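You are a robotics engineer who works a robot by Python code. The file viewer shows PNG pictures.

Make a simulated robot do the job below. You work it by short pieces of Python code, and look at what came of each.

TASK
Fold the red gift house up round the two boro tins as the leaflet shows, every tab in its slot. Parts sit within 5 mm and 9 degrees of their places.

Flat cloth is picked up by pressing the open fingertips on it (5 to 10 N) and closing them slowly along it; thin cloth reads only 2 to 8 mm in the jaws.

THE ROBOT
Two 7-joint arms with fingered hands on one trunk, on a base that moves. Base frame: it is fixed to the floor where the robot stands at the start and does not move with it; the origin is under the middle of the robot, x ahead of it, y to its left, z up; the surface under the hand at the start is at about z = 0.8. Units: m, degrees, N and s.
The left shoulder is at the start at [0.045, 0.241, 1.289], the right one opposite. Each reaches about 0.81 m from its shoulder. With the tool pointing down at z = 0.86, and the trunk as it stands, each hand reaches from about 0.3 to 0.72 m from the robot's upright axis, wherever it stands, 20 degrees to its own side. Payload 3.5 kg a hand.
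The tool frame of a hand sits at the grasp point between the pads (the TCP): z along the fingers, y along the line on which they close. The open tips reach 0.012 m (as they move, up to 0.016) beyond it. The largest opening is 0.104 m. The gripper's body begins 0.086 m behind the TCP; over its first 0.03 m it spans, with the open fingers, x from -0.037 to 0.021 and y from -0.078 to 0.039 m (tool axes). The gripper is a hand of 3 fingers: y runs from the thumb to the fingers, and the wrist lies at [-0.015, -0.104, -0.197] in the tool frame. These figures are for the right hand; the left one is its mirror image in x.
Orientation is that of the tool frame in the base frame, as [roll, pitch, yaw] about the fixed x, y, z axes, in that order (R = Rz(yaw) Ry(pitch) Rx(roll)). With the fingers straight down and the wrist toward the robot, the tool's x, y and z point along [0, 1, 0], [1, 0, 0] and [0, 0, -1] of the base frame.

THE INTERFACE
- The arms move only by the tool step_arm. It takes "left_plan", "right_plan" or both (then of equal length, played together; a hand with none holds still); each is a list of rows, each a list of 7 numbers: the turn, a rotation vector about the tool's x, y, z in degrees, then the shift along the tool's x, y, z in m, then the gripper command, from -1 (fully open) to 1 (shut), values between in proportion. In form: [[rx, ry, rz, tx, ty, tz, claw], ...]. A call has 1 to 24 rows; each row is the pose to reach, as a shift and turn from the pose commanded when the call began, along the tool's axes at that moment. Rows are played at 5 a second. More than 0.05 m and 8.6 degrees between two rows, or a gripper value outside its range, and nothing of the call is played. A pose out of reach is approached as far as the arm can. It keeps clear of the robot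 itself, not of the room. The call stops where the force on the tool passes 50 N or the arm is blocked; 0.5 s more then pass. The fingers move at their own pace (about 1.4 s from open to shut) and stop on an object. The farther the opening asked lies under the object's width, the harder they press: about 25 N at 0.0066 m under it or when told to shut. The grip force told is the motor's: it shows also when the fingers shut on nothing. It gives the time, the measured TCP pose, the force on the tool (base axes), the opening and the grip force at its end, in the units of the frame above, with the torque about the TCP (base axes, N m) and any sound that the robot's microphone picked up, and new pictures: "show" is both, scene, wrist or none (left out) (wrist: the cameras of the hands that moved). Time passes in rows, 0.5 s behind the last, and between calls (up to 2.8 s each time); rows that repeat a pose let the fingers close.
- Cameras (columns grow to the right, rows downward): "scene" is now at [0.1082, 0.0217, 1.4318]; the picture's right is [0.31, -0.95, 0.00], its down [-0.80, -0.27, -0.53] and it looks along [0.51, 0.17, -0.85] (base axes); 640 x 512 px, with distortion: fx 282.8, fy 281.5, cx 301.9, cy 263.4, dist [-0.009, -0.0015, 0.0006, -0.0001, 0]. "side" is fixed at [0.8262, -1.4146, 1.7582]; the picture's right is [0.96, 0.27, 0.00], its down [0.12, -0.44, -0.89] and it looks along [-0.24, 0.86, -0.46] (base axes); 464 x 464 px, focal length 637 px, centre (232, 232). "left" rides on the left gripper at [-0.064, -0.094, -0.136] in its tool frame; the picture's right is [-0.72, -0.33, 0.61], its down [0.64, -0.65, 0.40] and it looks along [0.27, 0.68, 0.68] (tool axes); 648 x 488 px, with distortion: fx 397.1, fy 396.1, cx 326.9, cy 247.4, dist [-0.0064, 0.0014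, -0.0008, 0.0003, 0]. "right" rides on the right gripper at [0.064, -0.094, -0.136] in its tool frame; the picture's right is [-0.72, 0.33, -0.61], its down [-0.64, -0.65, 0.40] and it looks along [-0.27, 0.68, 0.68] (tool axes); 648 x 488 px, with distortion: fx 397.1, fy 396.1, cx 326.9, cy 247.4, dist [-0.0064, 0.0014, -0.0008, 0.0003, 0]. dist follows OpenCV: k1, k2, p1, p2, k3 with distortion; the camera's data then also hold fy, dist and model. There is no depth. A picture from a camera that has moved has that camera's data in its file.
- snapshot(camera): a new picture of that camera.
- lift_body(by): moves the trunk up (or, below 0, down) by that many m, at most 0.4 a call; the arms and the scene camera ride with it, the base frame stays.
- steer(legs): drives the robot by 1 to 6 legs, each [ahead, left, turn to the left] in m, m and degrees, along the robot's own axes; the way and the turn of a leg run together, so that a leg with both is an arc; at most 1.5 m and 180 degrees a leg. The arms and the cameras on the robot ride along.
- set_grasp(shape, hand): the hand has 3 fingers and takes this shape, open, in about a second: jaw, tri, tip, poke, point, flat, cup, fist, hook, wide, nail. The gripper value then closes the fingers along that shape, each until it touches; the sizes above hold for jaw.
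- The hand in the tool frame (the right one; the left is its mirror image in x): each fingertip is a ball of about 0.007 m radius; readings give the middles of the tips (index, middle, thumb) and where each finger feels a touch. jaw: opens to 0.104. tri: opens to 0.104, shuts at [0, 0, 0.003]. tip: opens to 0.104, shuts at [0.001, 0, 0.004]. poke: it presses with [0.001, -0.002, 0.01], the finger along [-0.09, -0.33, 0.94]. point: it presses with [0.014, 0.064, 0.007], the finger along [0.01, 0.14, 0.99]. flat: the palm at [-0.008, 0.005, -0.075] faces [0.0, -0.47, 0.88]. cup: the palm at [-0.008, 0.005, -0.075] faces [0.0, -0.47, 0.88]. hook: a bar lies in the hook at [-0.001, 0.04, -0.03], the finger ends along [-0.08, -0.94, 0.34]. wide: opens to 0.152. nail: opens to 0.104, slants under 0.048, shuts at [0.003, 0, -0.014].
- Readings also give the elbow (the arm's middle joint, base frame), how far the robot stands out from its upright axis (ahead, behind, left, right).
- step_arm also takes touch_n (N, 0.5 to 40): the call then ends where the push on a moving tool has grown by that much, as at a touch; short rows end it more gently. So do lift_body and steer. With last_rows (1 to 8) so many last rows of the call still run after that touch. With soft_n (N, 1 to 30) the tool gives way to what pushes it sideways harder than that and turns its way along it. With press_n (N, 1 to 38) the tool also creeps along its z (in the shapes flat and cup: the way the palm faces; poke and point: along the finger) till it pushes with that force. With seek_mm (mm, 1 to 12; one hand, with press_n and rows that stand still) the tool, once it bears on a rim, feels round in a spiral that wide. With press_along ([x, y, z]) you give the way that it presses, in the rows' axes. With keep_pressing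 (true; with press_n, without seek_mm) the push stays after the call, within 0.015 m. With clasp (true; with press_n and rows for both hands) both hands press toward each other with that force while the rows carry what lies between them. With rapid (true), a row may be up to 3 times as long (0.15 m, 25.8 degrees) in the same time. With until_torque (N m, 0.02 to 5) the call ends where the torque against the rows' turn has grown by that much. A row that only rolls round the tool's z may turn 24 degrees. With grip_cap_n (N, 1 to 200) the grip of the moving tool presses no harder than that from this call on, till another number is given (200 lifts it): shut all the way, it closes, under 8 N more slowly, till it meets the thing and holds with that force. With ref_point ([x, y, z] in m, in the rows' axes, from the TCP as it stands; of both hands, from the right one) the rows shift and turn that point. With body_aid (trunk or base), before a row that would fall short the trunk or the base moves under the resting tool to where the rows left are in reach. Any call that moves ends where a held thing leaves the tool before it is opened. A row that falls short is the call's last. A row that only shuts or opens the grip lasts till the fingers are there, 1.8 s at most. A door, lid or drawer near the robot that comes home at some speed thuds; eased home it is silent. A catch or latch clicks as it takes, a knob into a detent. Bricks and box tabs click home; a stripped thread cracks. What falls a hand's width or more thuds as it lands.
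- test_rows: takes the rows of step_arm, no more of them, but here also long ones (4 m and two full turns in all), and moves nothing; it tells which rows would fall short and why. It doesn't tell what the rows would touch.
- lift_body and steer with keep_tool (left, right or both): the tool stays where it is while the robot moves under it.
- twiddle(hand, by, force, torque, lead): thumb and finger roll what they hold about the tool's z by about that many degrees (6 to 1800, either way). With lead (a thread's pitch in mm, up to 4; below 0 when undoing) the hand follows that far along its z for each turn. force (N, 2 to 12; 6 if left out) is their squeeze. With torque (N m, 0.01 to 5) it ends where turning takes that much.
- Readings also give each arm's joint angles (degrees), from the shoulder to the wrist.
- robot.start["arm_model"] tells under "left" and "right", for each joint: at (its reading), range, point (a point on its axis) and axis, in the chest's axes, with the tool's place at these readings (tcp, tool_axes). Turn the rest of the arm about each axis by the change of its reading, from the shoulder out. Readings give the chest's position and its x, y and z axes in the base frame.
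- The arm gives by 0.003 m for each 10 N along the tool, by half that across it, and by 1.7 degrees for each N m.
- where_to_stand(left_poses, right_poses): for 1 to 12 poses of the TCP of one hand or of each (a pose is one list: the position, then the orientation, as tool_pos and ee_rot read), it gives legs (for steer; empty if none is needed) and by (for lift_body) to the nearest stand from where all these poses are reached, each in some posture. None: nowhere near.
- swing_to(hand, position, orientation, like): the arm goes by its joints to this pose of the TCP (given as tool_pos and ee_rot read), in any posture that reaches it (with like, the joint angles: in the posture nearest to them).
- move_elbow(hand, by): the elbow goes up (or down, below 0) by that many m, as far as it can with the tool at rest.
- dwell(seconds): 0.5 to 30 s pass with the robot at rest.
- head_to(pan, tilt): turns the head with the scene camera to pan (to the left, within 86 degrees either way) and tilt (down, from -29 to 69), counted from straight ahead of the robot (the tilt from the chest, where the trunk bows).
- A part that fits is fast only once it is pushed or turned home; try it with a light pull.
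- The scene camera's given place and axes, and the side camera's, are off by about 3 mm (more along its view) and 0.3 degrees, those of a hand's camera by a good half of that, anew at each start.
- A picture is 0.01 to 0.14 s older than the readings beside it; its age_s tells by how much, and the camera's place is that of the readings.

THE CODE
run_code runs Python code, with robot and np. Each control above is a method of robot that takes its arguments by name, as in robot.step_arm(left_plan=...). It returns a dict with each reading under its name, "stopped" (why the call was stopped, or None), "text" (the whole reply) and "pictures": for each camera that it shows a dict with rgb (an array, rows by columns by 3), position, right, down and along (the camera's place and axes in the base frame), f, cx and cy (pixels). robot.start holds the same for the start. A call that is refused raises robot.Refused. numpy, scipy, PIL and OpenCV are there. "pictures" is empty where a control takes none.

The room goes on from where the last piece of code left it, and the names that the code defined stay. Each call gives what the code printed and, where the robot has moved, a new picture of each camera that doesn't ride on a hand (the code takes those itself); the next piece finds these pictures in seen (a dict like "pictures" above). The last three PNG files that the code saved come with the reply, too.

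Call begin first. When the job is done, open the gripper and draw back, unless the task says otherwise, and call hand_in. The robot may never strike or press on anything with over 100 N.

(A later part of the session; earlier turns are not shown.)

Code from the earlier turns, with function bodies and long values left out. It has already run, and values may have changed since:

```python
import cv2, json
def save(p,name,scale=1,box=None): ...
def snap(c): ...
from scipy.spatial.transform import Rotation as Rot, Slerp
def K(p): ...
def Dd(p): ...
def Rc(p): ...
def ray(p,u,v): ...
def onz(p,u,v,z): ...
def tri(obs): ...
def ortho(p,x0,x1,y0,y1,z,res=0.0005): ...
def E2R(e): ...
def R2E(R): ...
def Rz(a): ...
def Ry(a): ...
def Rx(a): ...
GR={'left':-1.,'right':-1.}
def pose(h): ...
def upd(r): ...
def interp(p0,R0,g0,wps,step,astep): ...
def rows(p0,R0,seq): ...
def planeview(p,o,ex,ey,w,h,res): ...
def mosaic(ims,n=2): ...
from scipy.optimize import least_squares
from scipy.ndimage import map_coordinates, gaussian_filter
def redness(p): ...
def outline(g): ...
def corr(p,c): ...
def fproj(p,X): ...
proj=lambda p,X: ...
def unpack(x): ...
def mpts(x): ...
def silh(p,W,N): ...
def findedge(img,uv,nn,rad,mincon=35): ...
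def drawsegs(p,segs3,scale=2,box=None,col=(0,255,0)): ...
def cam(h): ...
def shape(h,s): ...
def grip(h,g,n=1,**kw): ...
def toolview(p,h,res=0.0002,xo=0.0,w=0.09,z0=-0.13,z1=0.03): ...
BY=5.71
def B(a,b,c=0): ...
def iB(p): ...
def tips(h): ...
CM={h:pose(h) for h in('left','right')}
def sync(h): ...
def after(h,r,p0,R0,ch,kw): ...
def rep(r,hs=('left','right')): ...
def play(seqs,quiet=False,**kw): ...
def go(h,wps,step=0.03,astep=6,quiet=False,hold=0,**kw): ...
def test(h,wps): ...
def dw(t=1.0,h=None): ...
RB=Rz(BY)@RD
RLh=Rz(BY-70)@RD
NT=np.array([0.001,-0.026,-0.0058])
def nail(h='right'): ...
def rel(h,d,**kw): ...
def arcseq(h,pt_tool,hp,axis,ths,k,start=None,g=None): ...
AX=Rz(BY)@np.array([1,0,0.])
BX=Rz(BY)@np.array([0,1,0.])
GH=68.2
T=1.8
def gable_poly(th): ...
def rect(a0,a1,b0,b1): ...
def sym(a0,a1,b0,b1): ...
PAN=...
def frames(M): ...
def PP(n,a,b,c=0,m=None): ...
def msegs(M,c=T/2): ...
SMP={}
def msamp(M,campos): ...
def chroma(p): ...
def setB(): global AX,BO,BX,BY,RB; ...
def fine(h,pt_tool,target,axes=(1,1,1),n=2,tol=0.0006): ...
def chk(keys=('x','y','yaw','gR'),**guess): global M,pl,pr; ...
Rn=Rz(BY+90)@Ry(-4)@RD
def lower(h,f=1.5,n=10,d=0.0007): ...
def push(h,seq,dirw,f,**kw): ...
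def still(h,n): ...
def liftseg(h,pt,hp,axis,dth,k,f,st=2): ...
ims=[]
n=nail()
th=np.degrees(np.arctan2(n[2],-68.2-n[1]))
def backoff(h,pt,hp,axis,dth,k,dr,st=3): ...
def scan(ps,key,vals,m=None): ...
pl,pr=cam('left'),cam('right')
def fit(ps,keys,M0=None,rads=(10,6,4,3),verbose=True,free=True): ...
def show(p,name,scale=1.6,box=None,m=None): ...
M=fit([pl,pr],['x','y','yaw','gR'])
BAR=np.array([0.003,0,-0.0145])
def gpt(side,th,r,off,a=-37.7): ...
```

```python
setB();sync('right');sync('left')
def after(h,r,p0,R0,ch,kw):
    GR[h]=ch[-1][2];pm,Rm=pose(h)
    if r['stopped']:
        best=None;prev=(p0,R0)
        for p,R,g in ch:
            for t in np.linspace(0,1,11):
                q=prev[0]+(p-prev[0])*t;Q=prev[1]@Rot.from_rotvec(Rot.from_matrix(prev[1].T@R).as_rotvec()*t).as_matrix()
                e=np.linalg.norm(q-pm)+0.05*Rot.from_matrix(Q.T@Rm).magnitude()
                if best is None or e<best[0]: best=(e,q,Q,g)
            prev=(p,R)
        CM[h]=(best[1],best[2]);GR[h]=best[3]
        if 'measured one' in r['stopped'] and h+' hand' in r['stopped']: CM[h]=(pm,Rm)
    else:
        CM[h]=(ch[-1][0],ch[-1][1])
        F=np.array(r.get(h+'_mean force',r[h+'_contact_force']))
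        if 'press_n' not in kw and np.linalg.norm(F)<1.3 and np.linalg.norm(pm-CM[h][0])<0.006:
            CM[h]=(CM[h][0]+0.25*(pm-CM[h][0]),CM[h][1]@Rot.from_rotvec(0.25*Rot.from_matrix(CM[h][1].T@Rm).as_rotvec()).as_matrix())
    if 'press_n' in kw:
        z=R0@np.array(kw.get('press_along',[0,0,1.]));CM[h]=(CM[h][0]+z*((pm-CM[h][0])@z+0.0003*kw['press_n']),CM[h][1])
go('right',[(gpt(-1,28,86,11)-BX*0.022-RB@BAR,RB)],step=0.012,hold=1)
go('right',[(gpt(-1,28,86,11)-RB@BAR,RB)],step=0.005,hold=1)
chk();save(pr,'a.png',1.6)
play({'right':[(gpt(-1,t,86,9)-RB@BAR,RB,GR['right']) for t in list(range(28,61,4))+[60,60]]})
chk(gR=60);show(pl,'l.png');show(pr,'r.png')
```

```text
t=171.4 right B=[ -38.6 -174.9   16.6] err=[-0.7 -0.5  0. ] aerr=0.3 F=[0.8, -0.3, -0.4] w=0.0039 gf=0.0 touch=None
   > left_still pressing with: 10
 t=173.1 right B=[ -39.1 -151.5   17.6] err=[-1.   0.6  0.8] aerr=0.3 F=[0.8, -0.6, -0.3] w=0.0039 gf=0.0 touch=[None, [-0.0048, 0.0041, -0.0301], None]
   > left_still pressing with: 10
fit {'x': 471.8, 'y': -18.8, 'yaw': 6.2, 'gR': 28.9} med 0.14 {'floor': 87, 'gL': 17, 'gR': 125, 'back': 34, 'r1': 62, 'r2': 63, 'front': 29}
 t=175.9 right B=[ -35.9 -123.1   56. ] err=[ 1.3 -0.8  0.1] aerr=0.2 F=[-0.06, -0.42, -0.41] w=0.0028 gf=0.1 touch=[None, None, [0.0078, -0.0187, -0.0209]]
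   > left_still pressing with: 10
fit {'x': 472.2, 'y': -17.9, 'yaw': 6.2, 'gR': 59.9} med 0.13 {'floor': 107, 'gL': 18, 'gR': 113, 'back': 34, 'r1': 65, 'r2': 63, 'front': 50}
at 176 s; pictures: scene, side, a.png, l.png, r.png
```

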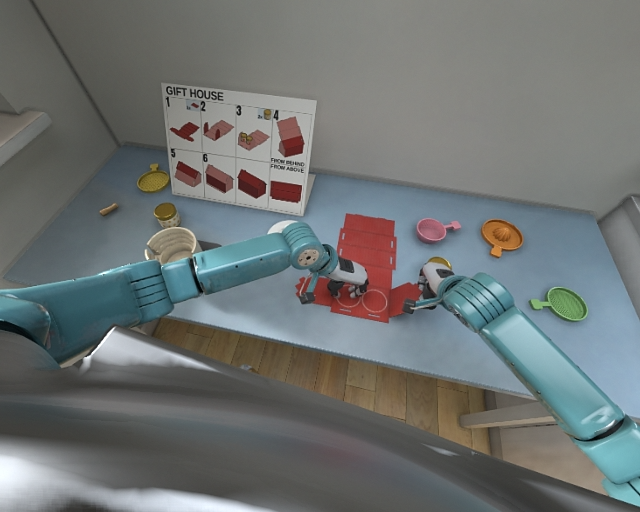

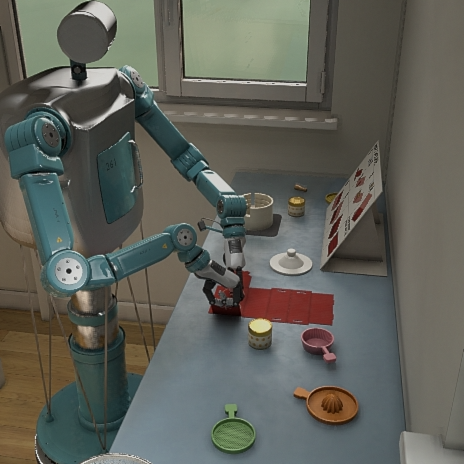

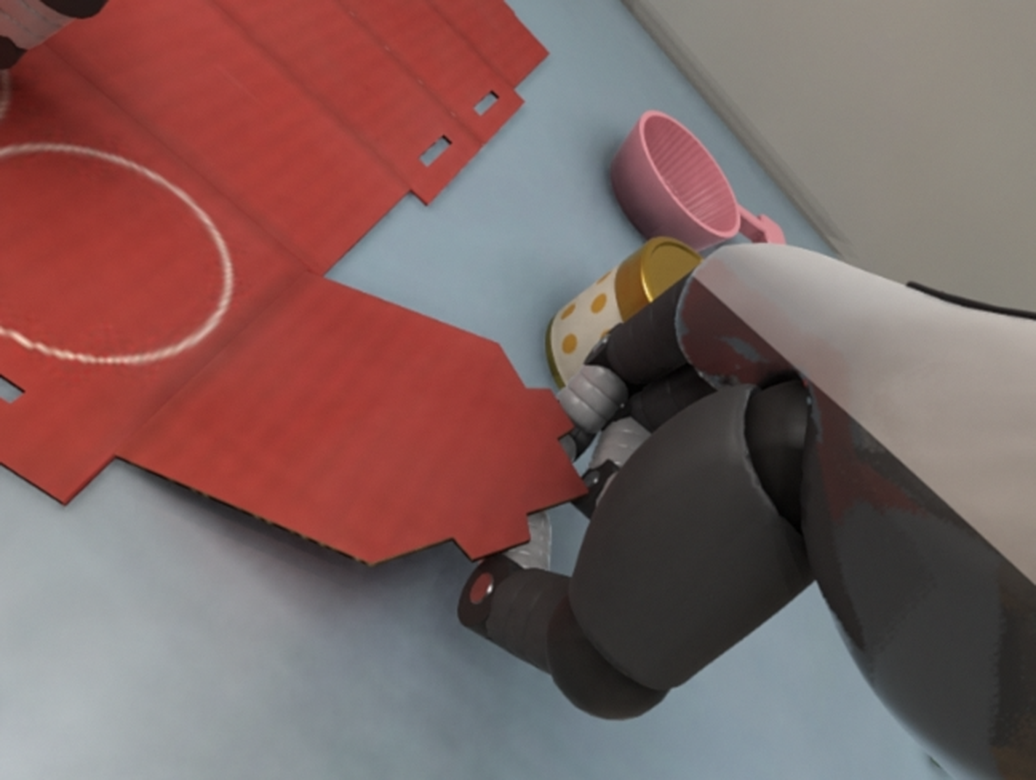

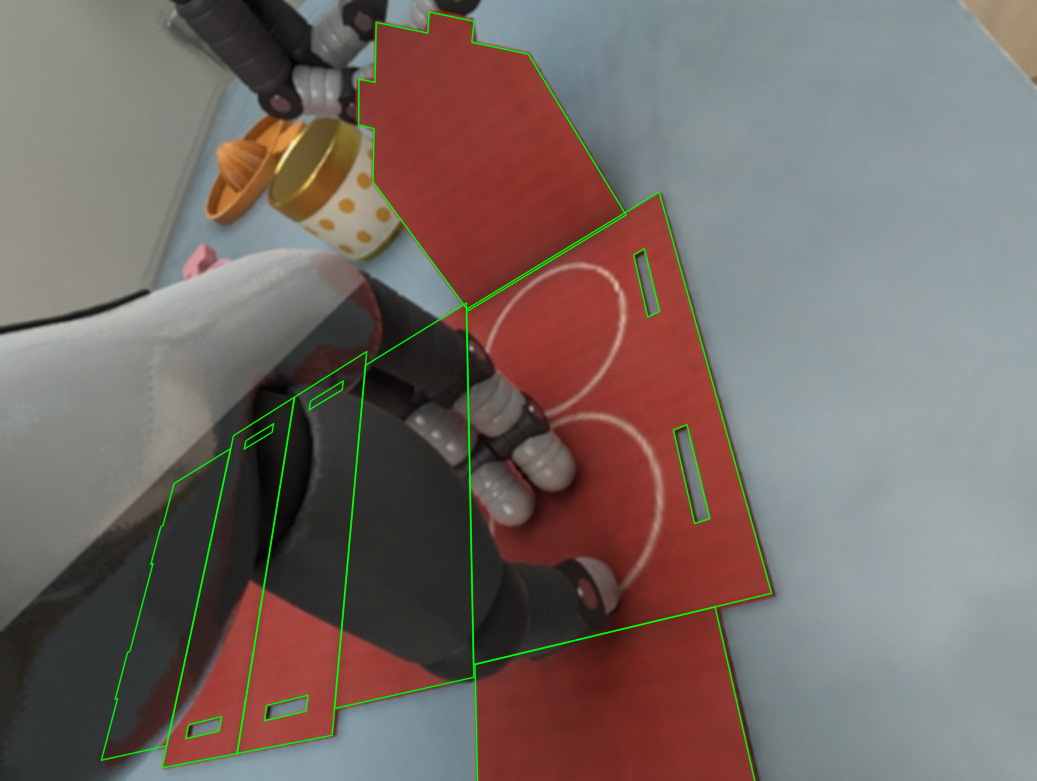

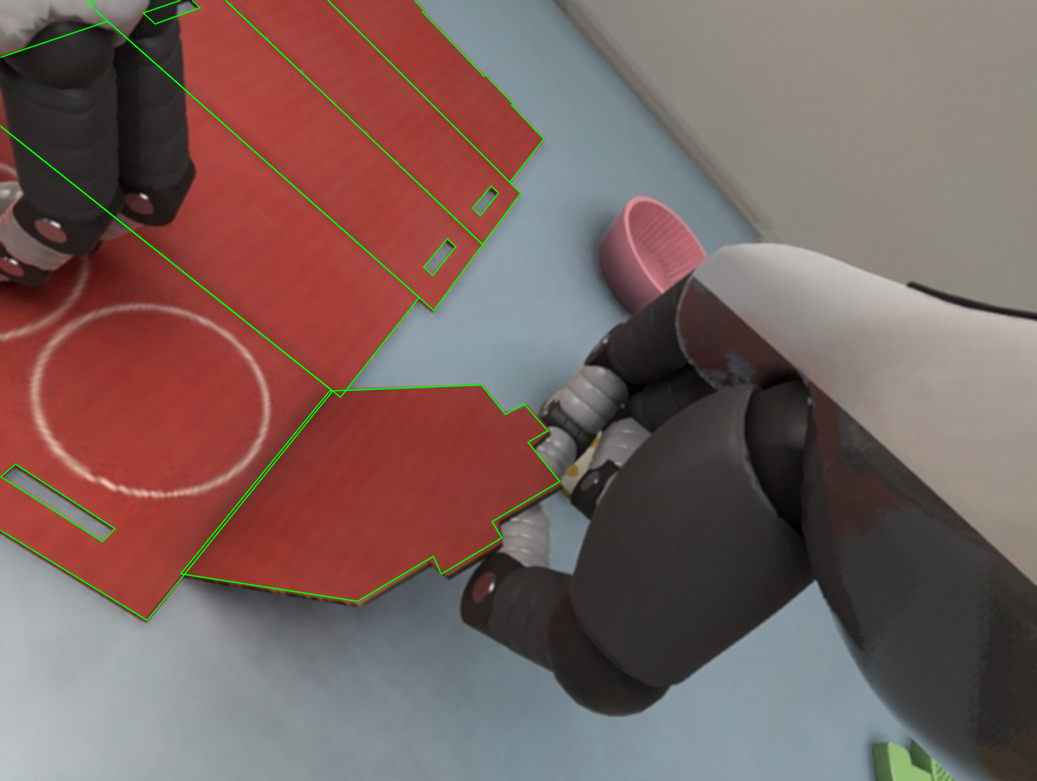

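```python
def sweep(h,side,t0,t1,step=4,hold=2,r=86,off=9,R=None,**kw):
    R=RB if R is None else R;bar=BAR*np.array([1 if h=='right' else -1,1,1])
    n=max(1,int(np.ceil(abs(t1-t0)/step)));return play({h:[(gpt(side,t,r,off)-R@bar,R,GR[h]) for t in list(np.linspace(t0,t1,n+1))[1:]+[t1]*hold]},**kw)
sweep('right',-1,60,96);chk(gR=96)
sweep('right',-1,96,112,3);chk(gR=112);show(pl,'a.png')
sweep('right',-1,112,72,3);M=scan([cam('left'),cam('right')],'gR',np.arange(70,110,1.));chk()
show(pl,'l.png');show(pr,'r.png')
```

```text
t=178.3 right B=[-38.8 -69.2  70.9] err=[-0.9  1.5 -1.1] aerr=0.2 F=[-0.17, -0.36, -0.44] w=0.0029 gf=0.0 touch=None
   > left_still pressing with: 10
fit {'x': 472.7, 'y': -17.7, 'yaw': 6.2, 'gR': 98.1} med 0.15 {'floor': 132, 'gL': 26, 'gR': 98, 'back': 32, 'r1': 62, 'r2': 90, 'front': 79}
 t=180.2 right B=[-36.6 -47.8  68. ] err=[ 0.8 -0.4 -0.8] aerr=0.2 F=[0.2, -0.56, 0.07] w=0.0039 gf=0.2 touch=None
   > left_still pressing with: 10
fit {'x': 472.1, 'y': -17.2, 'yaw': 6.2, 'gR': 112.9} med 0.16 {'floor': 163, 'gL': 18, 'gR': 53, 'back': 21, 'r1': 57, 'r2': 73, 'front': 79}
 t=183.6 right B=[ -38.5 -107.3   65.1] err=[-0.6 -0.8  0.1] aerr=0.2 F=[-0.16, -0.01, -0.59] w=0.0047 gf=0.0 touch=None
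   > left_still pressing with: 10
fit {'x': 472.2, 'y': -17.4, 'yaw': 6.1, 'gR': 74.7} med 0.15 {'floor': 112, 'gL': 20, 'gR': 111, 'back': 36, 'r1': 63, 'r2': 86, 'front': 56}
at 184 s; pictures: scene, side, a.png, l.png, r.png
```

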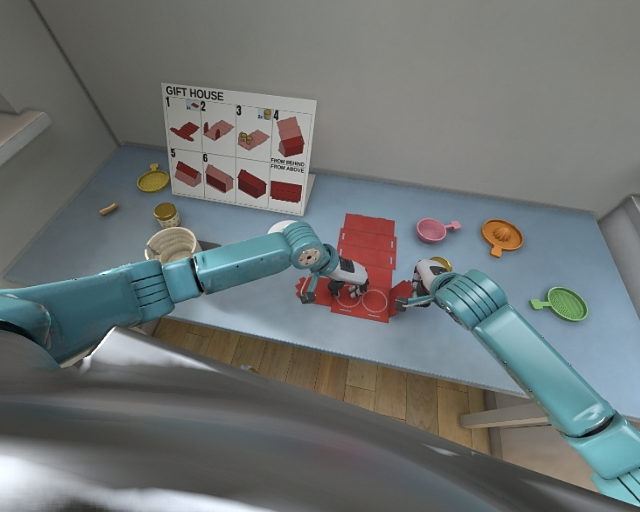

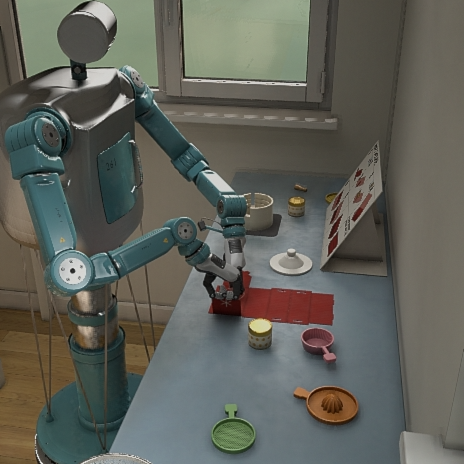

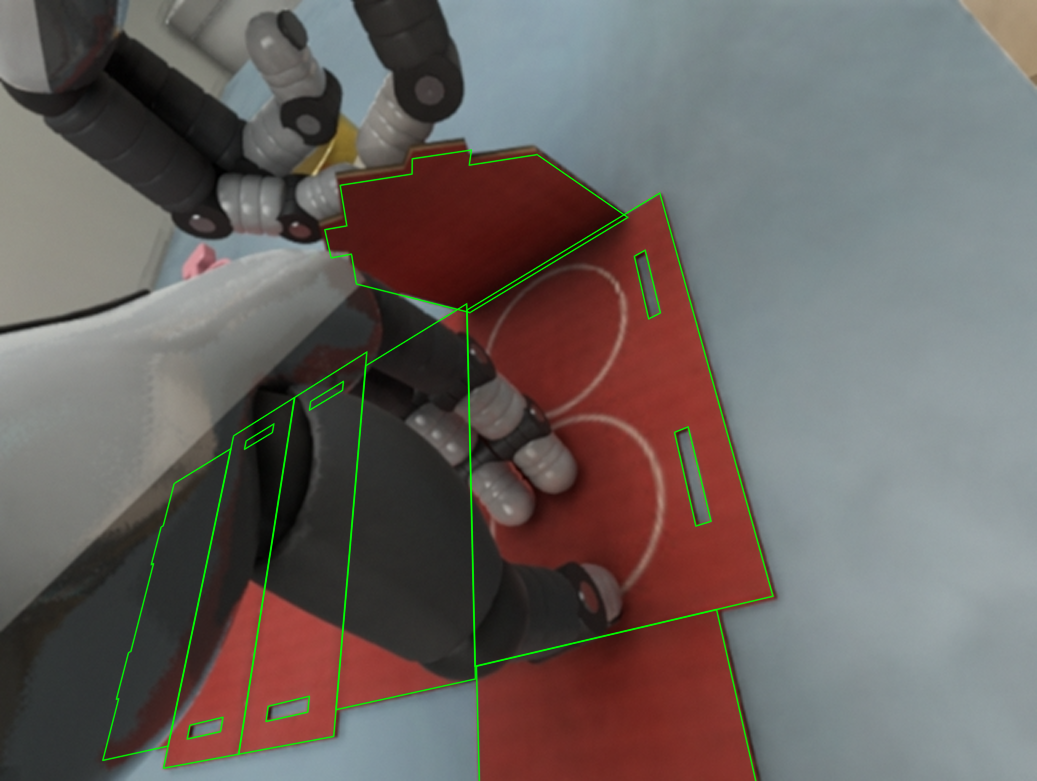

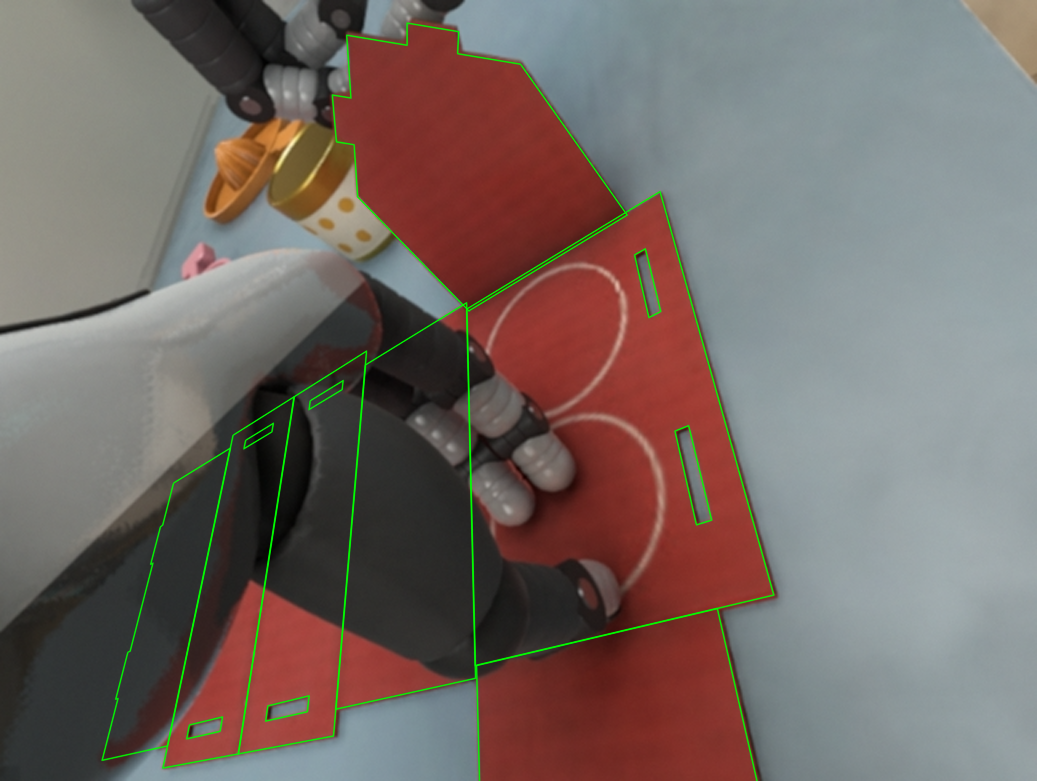

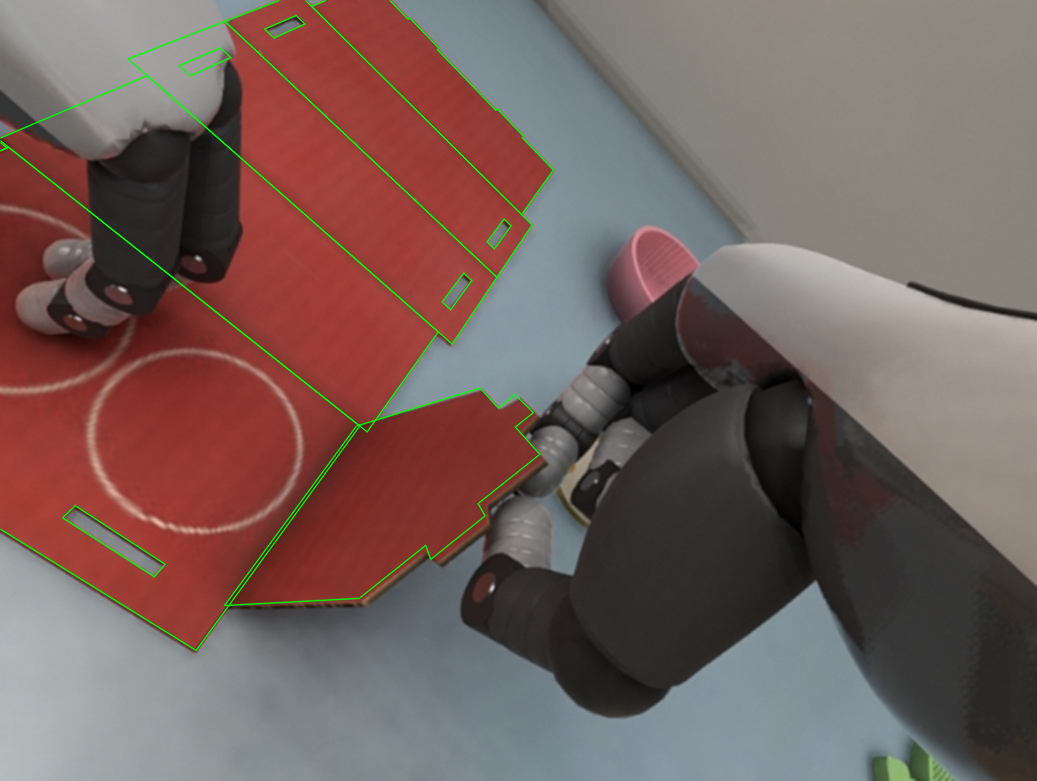

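```python
sweep('right',-1,72,60,3);chk()
def hold_floor(h,P,R,f=10):
    go(h,[(P+[0,0,0.021],R)],step=0.015,quiet=True)
    r=go(h,[(P+[0,0,0.005],R)],step=0.002,touch_n=3,quiet=True)
    return go(h,[(None,None)],hold=5,press_n=f,keep_pressing=True)
rel('left',[0,0,0.012],step=0.004);grip('left',0.45)
hold_floor('left',B(-42,58),RLh)
def sweep2(h,side,pts,step=3,hold=2,off=9,R=None,**kw):
    R=RB if R is None else R;bar=BAR*np.array([1 if h=='right' else -1,1,1]);seq=[]
    for (t0,r0),(t1,r1) in zip(pts[:-1],pts[1:]):
        n=max(1,int(np.ceil(max(abs(t1-t0),abs(r1-r0))/step)));seq+=[(gpt(side,t0+(t1-t0)*i/n,r0+(r1-r0)*i/n,off)-R@bar,R,GR[h]) for i in range(1,n+1)]
    return play({h:seq+[seq[-1]]*hold},**kw)
r=sweep2('right',-1,[(60,86),(62,76),(100,74)],4)
if not r['stopped']:
    r=sweep2('right',-1,[(100,74),(125,72)]);chk(gR=126)
show(pl,'l.png');show(pr,'r.png')
```

```text
t=185.1 right B=[ -35.9 -122.6   57.3] err=[ 1.4 -0.5  1.1] aerr=0.2 F=[-0.08, 0.14, -0.25] w=0.0047 gf=0.0 touch=None
   > left_still pressing with: 10
fit {'x': 472.9, 'y': -18.1, 'yaw': 6.2, 'gR': 74.8} med 0.14 {'floor': 108, 'gL': 19, 'gR': 106, 'back': 32, 'r1': 65, 'r2': 63, 'front': 51}
 t=186.1 left B=[-41.6  42.6  20.6] err=[-0.6  2.7 -3.4] aerr=0.2 F=[-1.1, -0.3, -0.5] w=0.0231 gf=0.0 touch=None
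left g 0.45 [[-0.0058, 0.021, 0.0051], [0.0116, 0.021, 0.0042], [-0.0001, -0.0218, 0.0029]] 0.0269 0.0 None
STOP: stopped in row 5 (left hand): the force on the tool changed by as much as was asked; the commanded pose now lies on the row's line, as far along as the tool got
 t=189.0 left B=[-42.9  58.9  13.7] err=[-1.   0.5 -0. ] aerr=0.2 F=[0.5, 0.0, 0.7] w=0.0285 gf=0.2 touch=[[-0.0105, 0.0234, 0.0125], None, None]
 t=190.8 left B=[-42.8  58.4  13.8] err=[-0.9 -0.1  3. ] aerr=0.2 F=[-0.71, 1.33, 9.22] w=0.0283 gf=0.1 touch=[[-0.0099, 0.0222, 0.0124], None, [-0.0029, -0.0273, 0.0121]]
   > left_still pressing with: 10
 t=193.9 right B=[-36.3 -64.2  61.1] err=[1.  2.2 0.6] aerr=0.2 F=[0.1, -0.17, -0.19] w=0.0047 gf=0.1 touch=None
   > left_still pressing with: 10
 t=196.4 right B=[-36.7 -36.5  50.1] err=[0.7 0.6 0. ] aerr=0.2 F=[-0.1, -0.72, 0.27] w=0.0036 gf=0.0 touch=[[0.0075, 0.0046, -0.0072], None, None]
   > left_still pressing with: 10
fit {'x': 472.2, 'y': -19.0, 'yaw': 6.2, 'gR': 125.1} med 0.16 {'floor': 156, 'gL': 31, 'gR': 72, 'back': 13, 'r1': 34, 'r2': 50, 'front': 73}
at 196 s; pictures: scene, side, l.png, r.png
```

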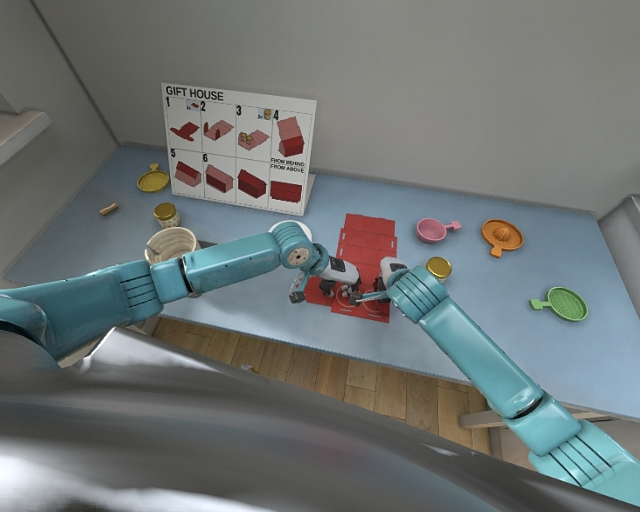

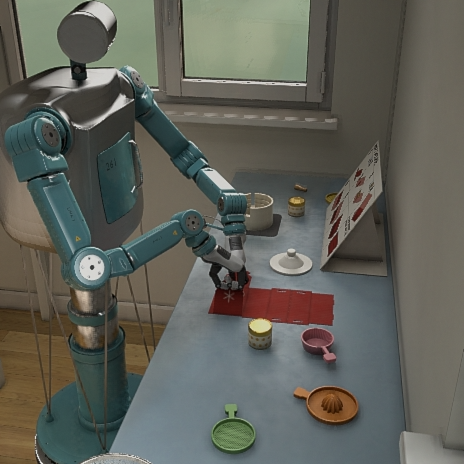

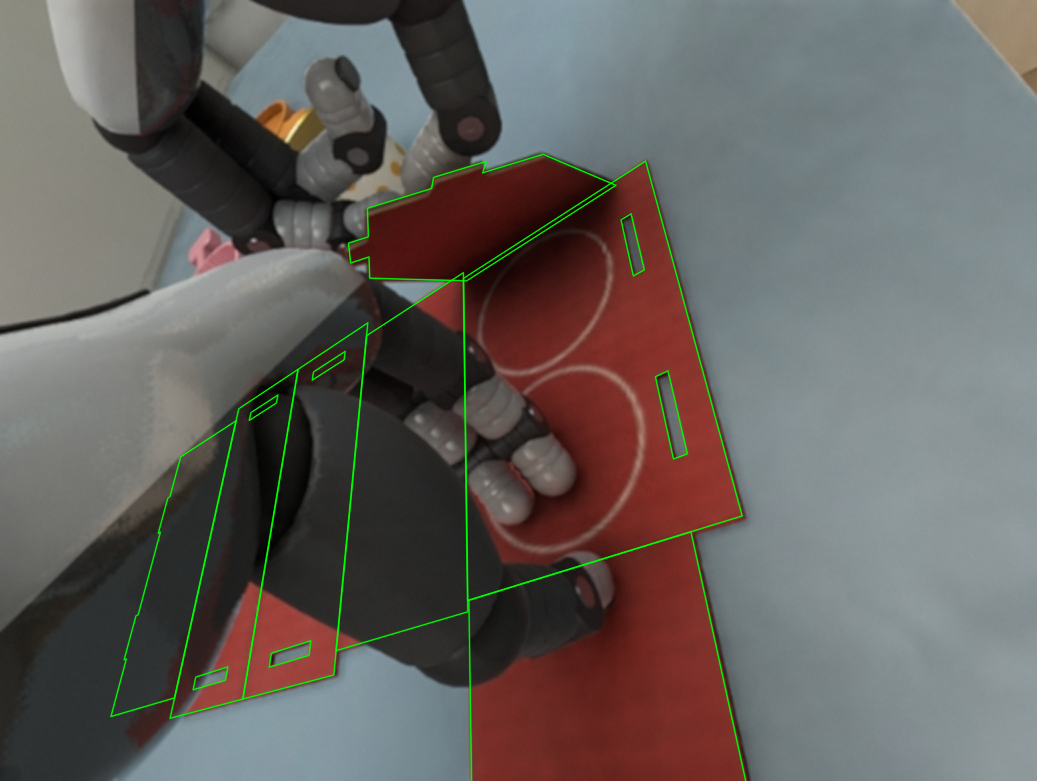

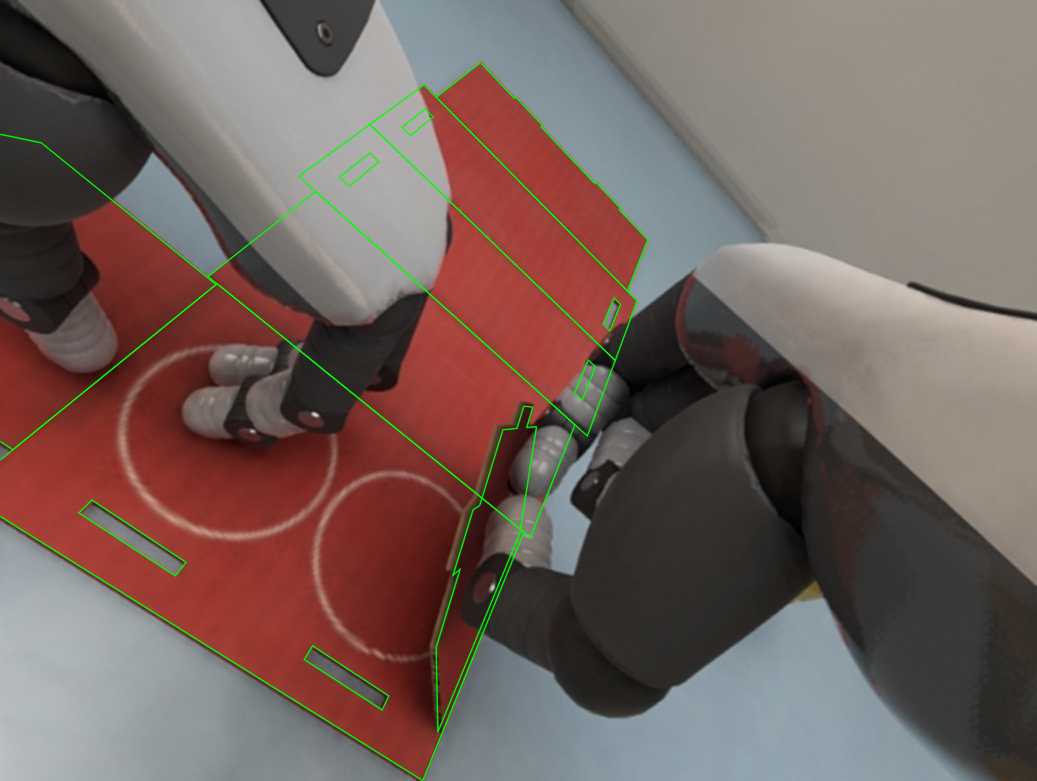

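```python
r=sweep2('right',-1,[(125,72),(72,74)],4);M=scan([cam('left'),cam('right')],'gR',np.arange(70,110,1.));chk()
fit([pl],['x','y','yaw','gR']);fit([pr],['x','y','yaw','gR'])
```

```text
t=199.7 right B=[ -36.1 -102.3   54.2] err=[1.2 0.3 0.5] aerr=0.2 F=[0.03, -0.06, -0.29] w=0.003 gf=0.0 touch=None
   > left_still pressing with: 10
fit {'x': 472.7, 'y': -18.1, 'yaw': 6.2, 'gR': 88.2} med 0.14 {'floor': 113, 'gL': 22, 'gR': 98, 'back': 23, 'r1': 85, 'r2': 70, 'front': 50}
fit {'x': 472.6, 'y': -18.0, 'yaw': 6.2, 'gR': 87.9} med 0.18 {'floor': 76, 'gL': 21, 'gR': 60, 'back': 10, 'r1': 31, 'r2': 22, 'front': 0}
fit {'x': 472.9, 'y': -18.4, 'yaw': 6.3, 'gR': 88.3} med 0.11 {'floor': 37, 'gL': 1, 'gR': 39, 'back': 13, 'r1': 54, 'r2': 48, 'front': 50}
at 200 s; pictures: scene, side
```

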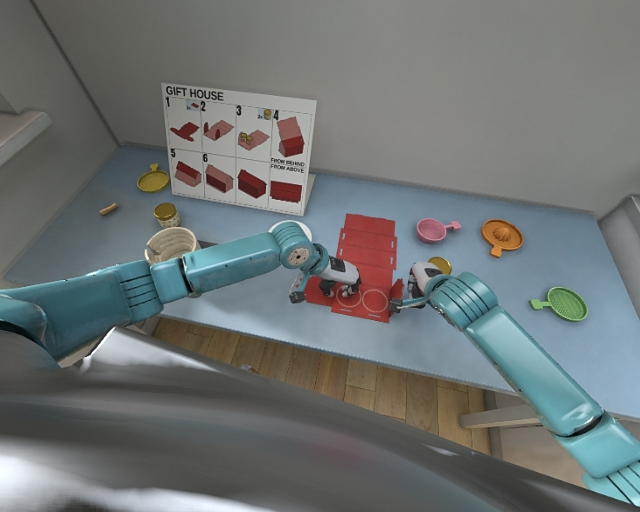

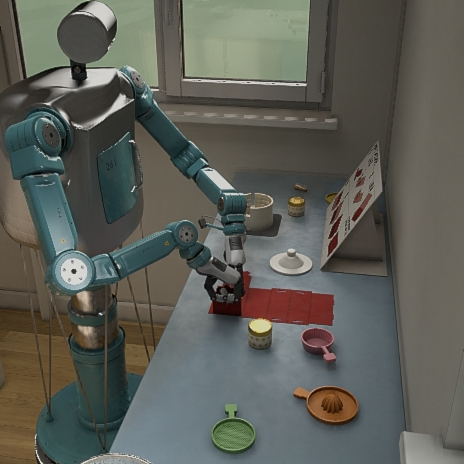

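```python
r=sweep2('right',-1,[(72,74),(100,74),(120,72)],4,hold=0,quiet=True);r=sweep2('right',-1,[(120,72),(126.3,72)],1.5);chk(gR=126)
r=sweep2('right',-1,[(126.3,72),(72,74)],4);chk(gR=90)
```

```text
t=203.9 right B=[-37.6 -35.4  51.4] err=[0.1 0.3 1.6] aerr=0.2 F=[0.18, -0.96, -0.34] w=0.0039 gf=0.1 touch=None
   > left_still pressing with: 10
fit {'x': 472.4, 'y': -18.4, 'yaw': 6.2, 'gR': 125.7} med 0.15 {'floor': 157, 'gL': 31, 'gR': 70, 'back': 12, 'r1': 34, 'r2': 49, 'front': 73}
 t=207.2 right B=[ -37.2 -102.2   54. ] err=[0.4 0.3 0.4] aerr=0.2 F=[-0.09, 0.3, 0.32] w=0.0028 gf=0.1 touch=None
   > left_still pressing with: 10
fit {'x': 472.6, 'y': -18.8, 'yaw': 6.2, 'gR': 94.0} med 0.16 {'floor': 109, 'gL': 22, 'gR': 83, 'back': 18, 'r1': 84, 'r2': 67, 'front': 49}
at 207 s; pictures: scene, side
```

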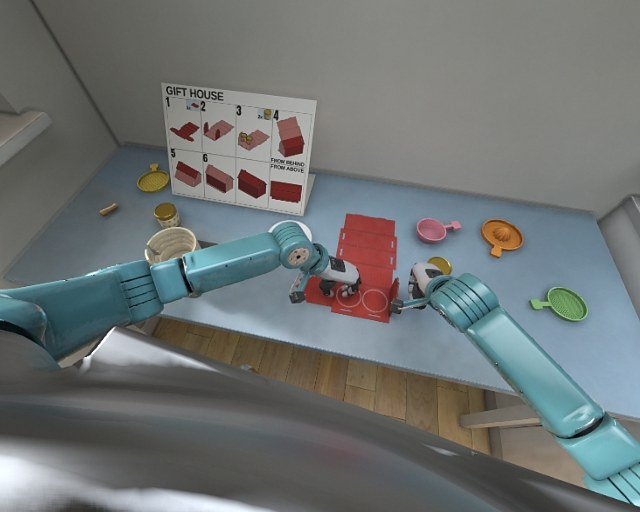

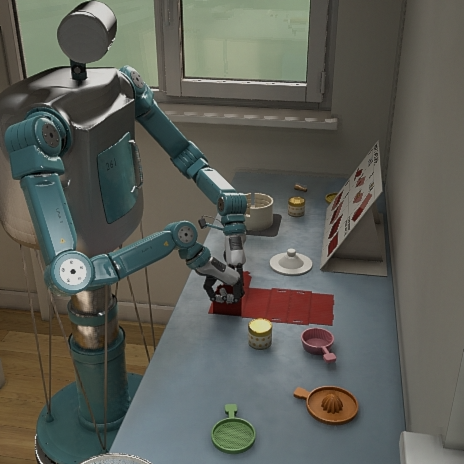

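```python
dw(10);chk();show(pl,'l.png');show(pr,'r.png')
```

```text
fit {'x': 472.6, 'y': -18.9, 'yaw': 6.2, 'gR': 94.1} med 0.15 {'floor': 112, 'gL': 22, 'gR': 84, 'back': 18, 'r1': 85, 'r2': 67, 'front': 49}
at 217 s; pictures: scene, side, l.png, r.png
```

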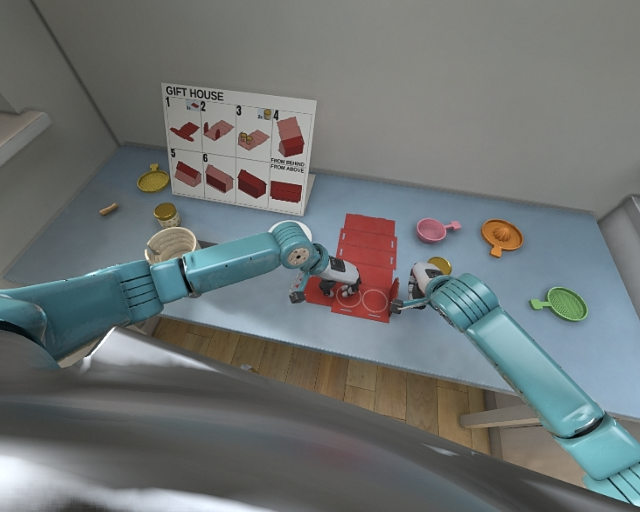

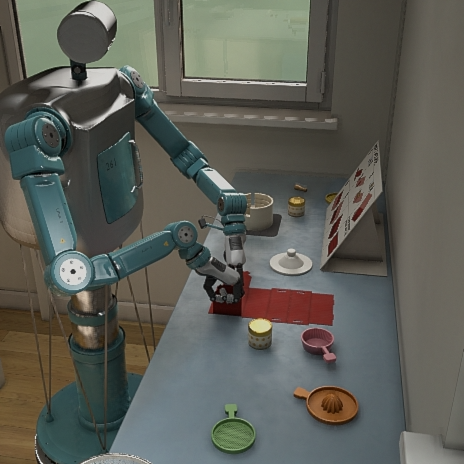

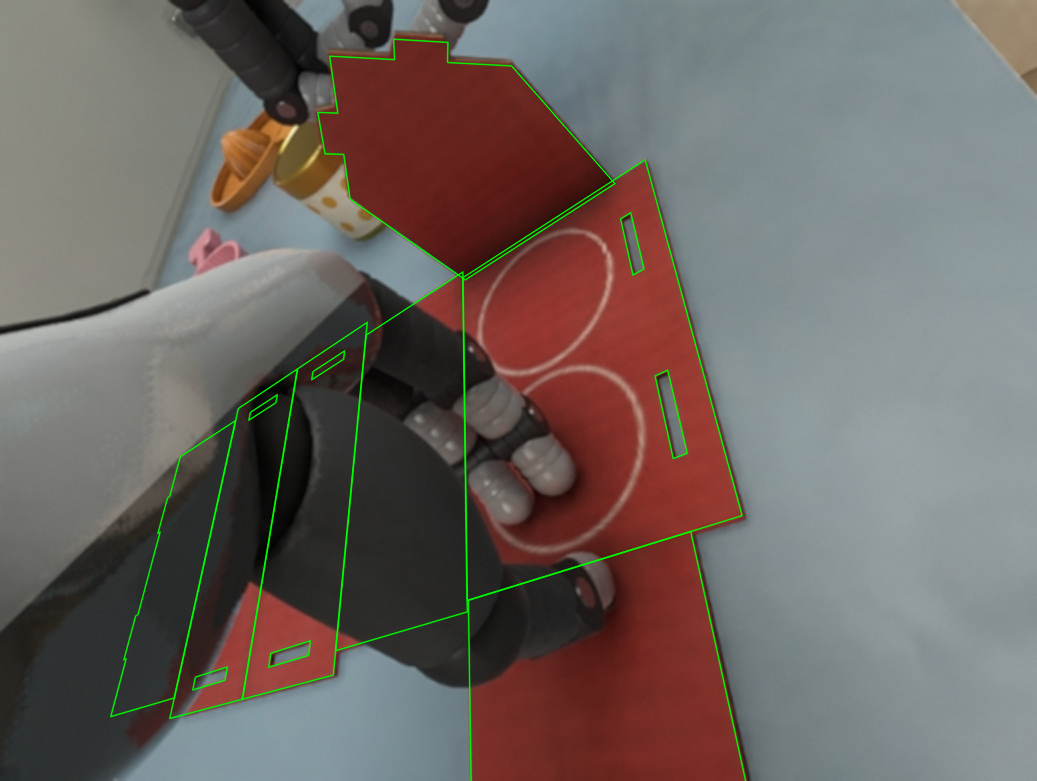

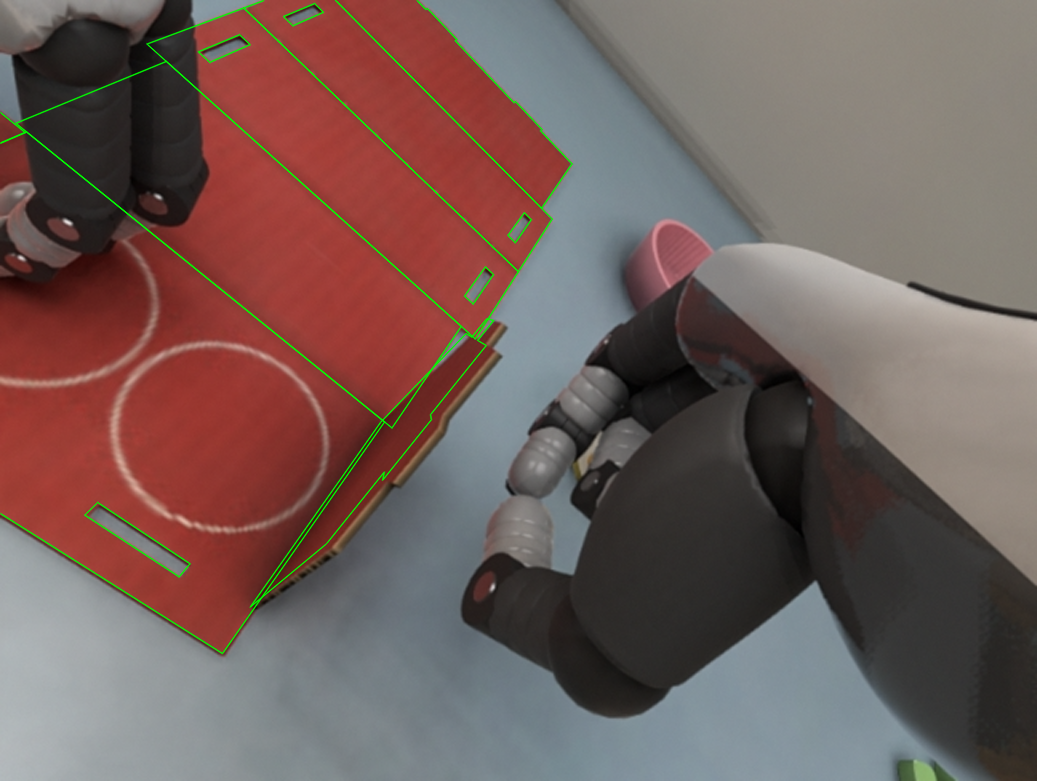

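```python
def chroma(p):
    f=p['rgb'].astype(float);c=(f[...,0]-f[...,1])/(f[...,0]+f[...,1]+20)
    d=f[...,0]-f[...,1]*1.55-4     # linear in colour: zero on brown/dark cut edges
    d=np.clip(d,-6,None)
    mx=cv2.dilate(gaussian_filter(d,0.7),np.ones((7,7)))
    return 80*np.clip(d,0,None)/np.maximum(mx,22)
def msamp(M,campos):
    F=frames(M);Ws=[];Ns=[];Ds=[];nm=[]
    for n,s in SMP.items():
        o,R=F[n];z=np.zeros(len(s));W=(np.c_[s[:,:2],z]@R.T+o)/1000;D=np.c_[s[:,2:],z]@R.T;N=np.c_[-s[:,3],s[:,2],z]@R.T
        W=W+R[:,2]*np.sign((campos-o/1000)@R[:,2])*T/2000
        Ws.append(W);Ns.append(N);Ds.append(D);nm+=[n]*len(s)
    return np.concatenate(Ws),np.concatenate(Ns),np.concatenate(Ds),np.array(nm)
def msegs(M,campos=None):
    F=frames(M);out=[]
    for n,ps in PAN.items():
        o,R=F[n];c=T/2*(1 if campos is None else np.sign((campos-o/1000)@R[:,2]))
        for q in ps:
            W=(np.c_[q,np.full(len(q),c)]@R.T+o)/1000;out+=[(W[i],W[(i+1)%len(W)]) for i in range(len(W))]
    return out
def show(p,name,scale=1.6,box=None,m=None): save(drawsegs(dict(p,**p.get('fitcam',{})),msegs(m or M,p['position']),scale,box),name)
save(mosaic([np.repeat((chroma(q)*3).clip(0,255).astype(np.uint8)[...,None],3,2) for q in(pl,pr)]),'a.png')
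print(pr['rgb'][290,255:275],pl['rgb'][100,280],pl['rgb'][400,480])
fit([pl],['x','y','yaw','gR']);fit([pr],['x','y','yaw','gR']);M=fit([pl,pr],['x','y','yaw','gR'])
show(pr,'r.png',4,(100,170,400,430));show(pl,'l.png',4,(180,0,480,250))
```

```text
[[151 107  81]
 [142 108  80]
 [122  95  67]
 [103  80  56]
 [ 88  69  49]
 [ 77  62  48]
 [ 72  62  54]
 [ 83  81  79]
 [100 104 107]
 [104 112 117]
 [105 114 120]
 [104 115 121]
 [106 116 122]
 [105 116 122]
 [106 116 123]
 [106 117 123]
 [108 119 125]
 [109 120 127]
 [109 120 128]
 [108 121 128]] [102  34  29] [118 130 133]
fit {'x': 472.8, 'y': -18.2, 'yaw': 6.2, 'gR': 92.9} med 0.35 {'floor': 78, 'gL': 21, 'gR': 63, 'back': 12, 'r1': 35, 'r2': 20, 'front': 0}
fit {'x': 472.8, 'y': -19.5, 'yaw': 6.3, 'gR': 92.9} med 0.25 {'floor': 38, 'gL': 1, 'gR': 47, 'back': 9, 'r1': 57, 'r2': 49, 'front': 50}
fit {'x': 472.8, 'y': -18.8, 'yaw': 6.3, 'gR': 92.9} med 0.27 {'floor': 115, 'gL': 22, 'gR': 111, 'back': 21, 'r1': 92, 'r2': 69, 'front': 50}
at 217 s; pictures: a.png, r.png, l.png
```

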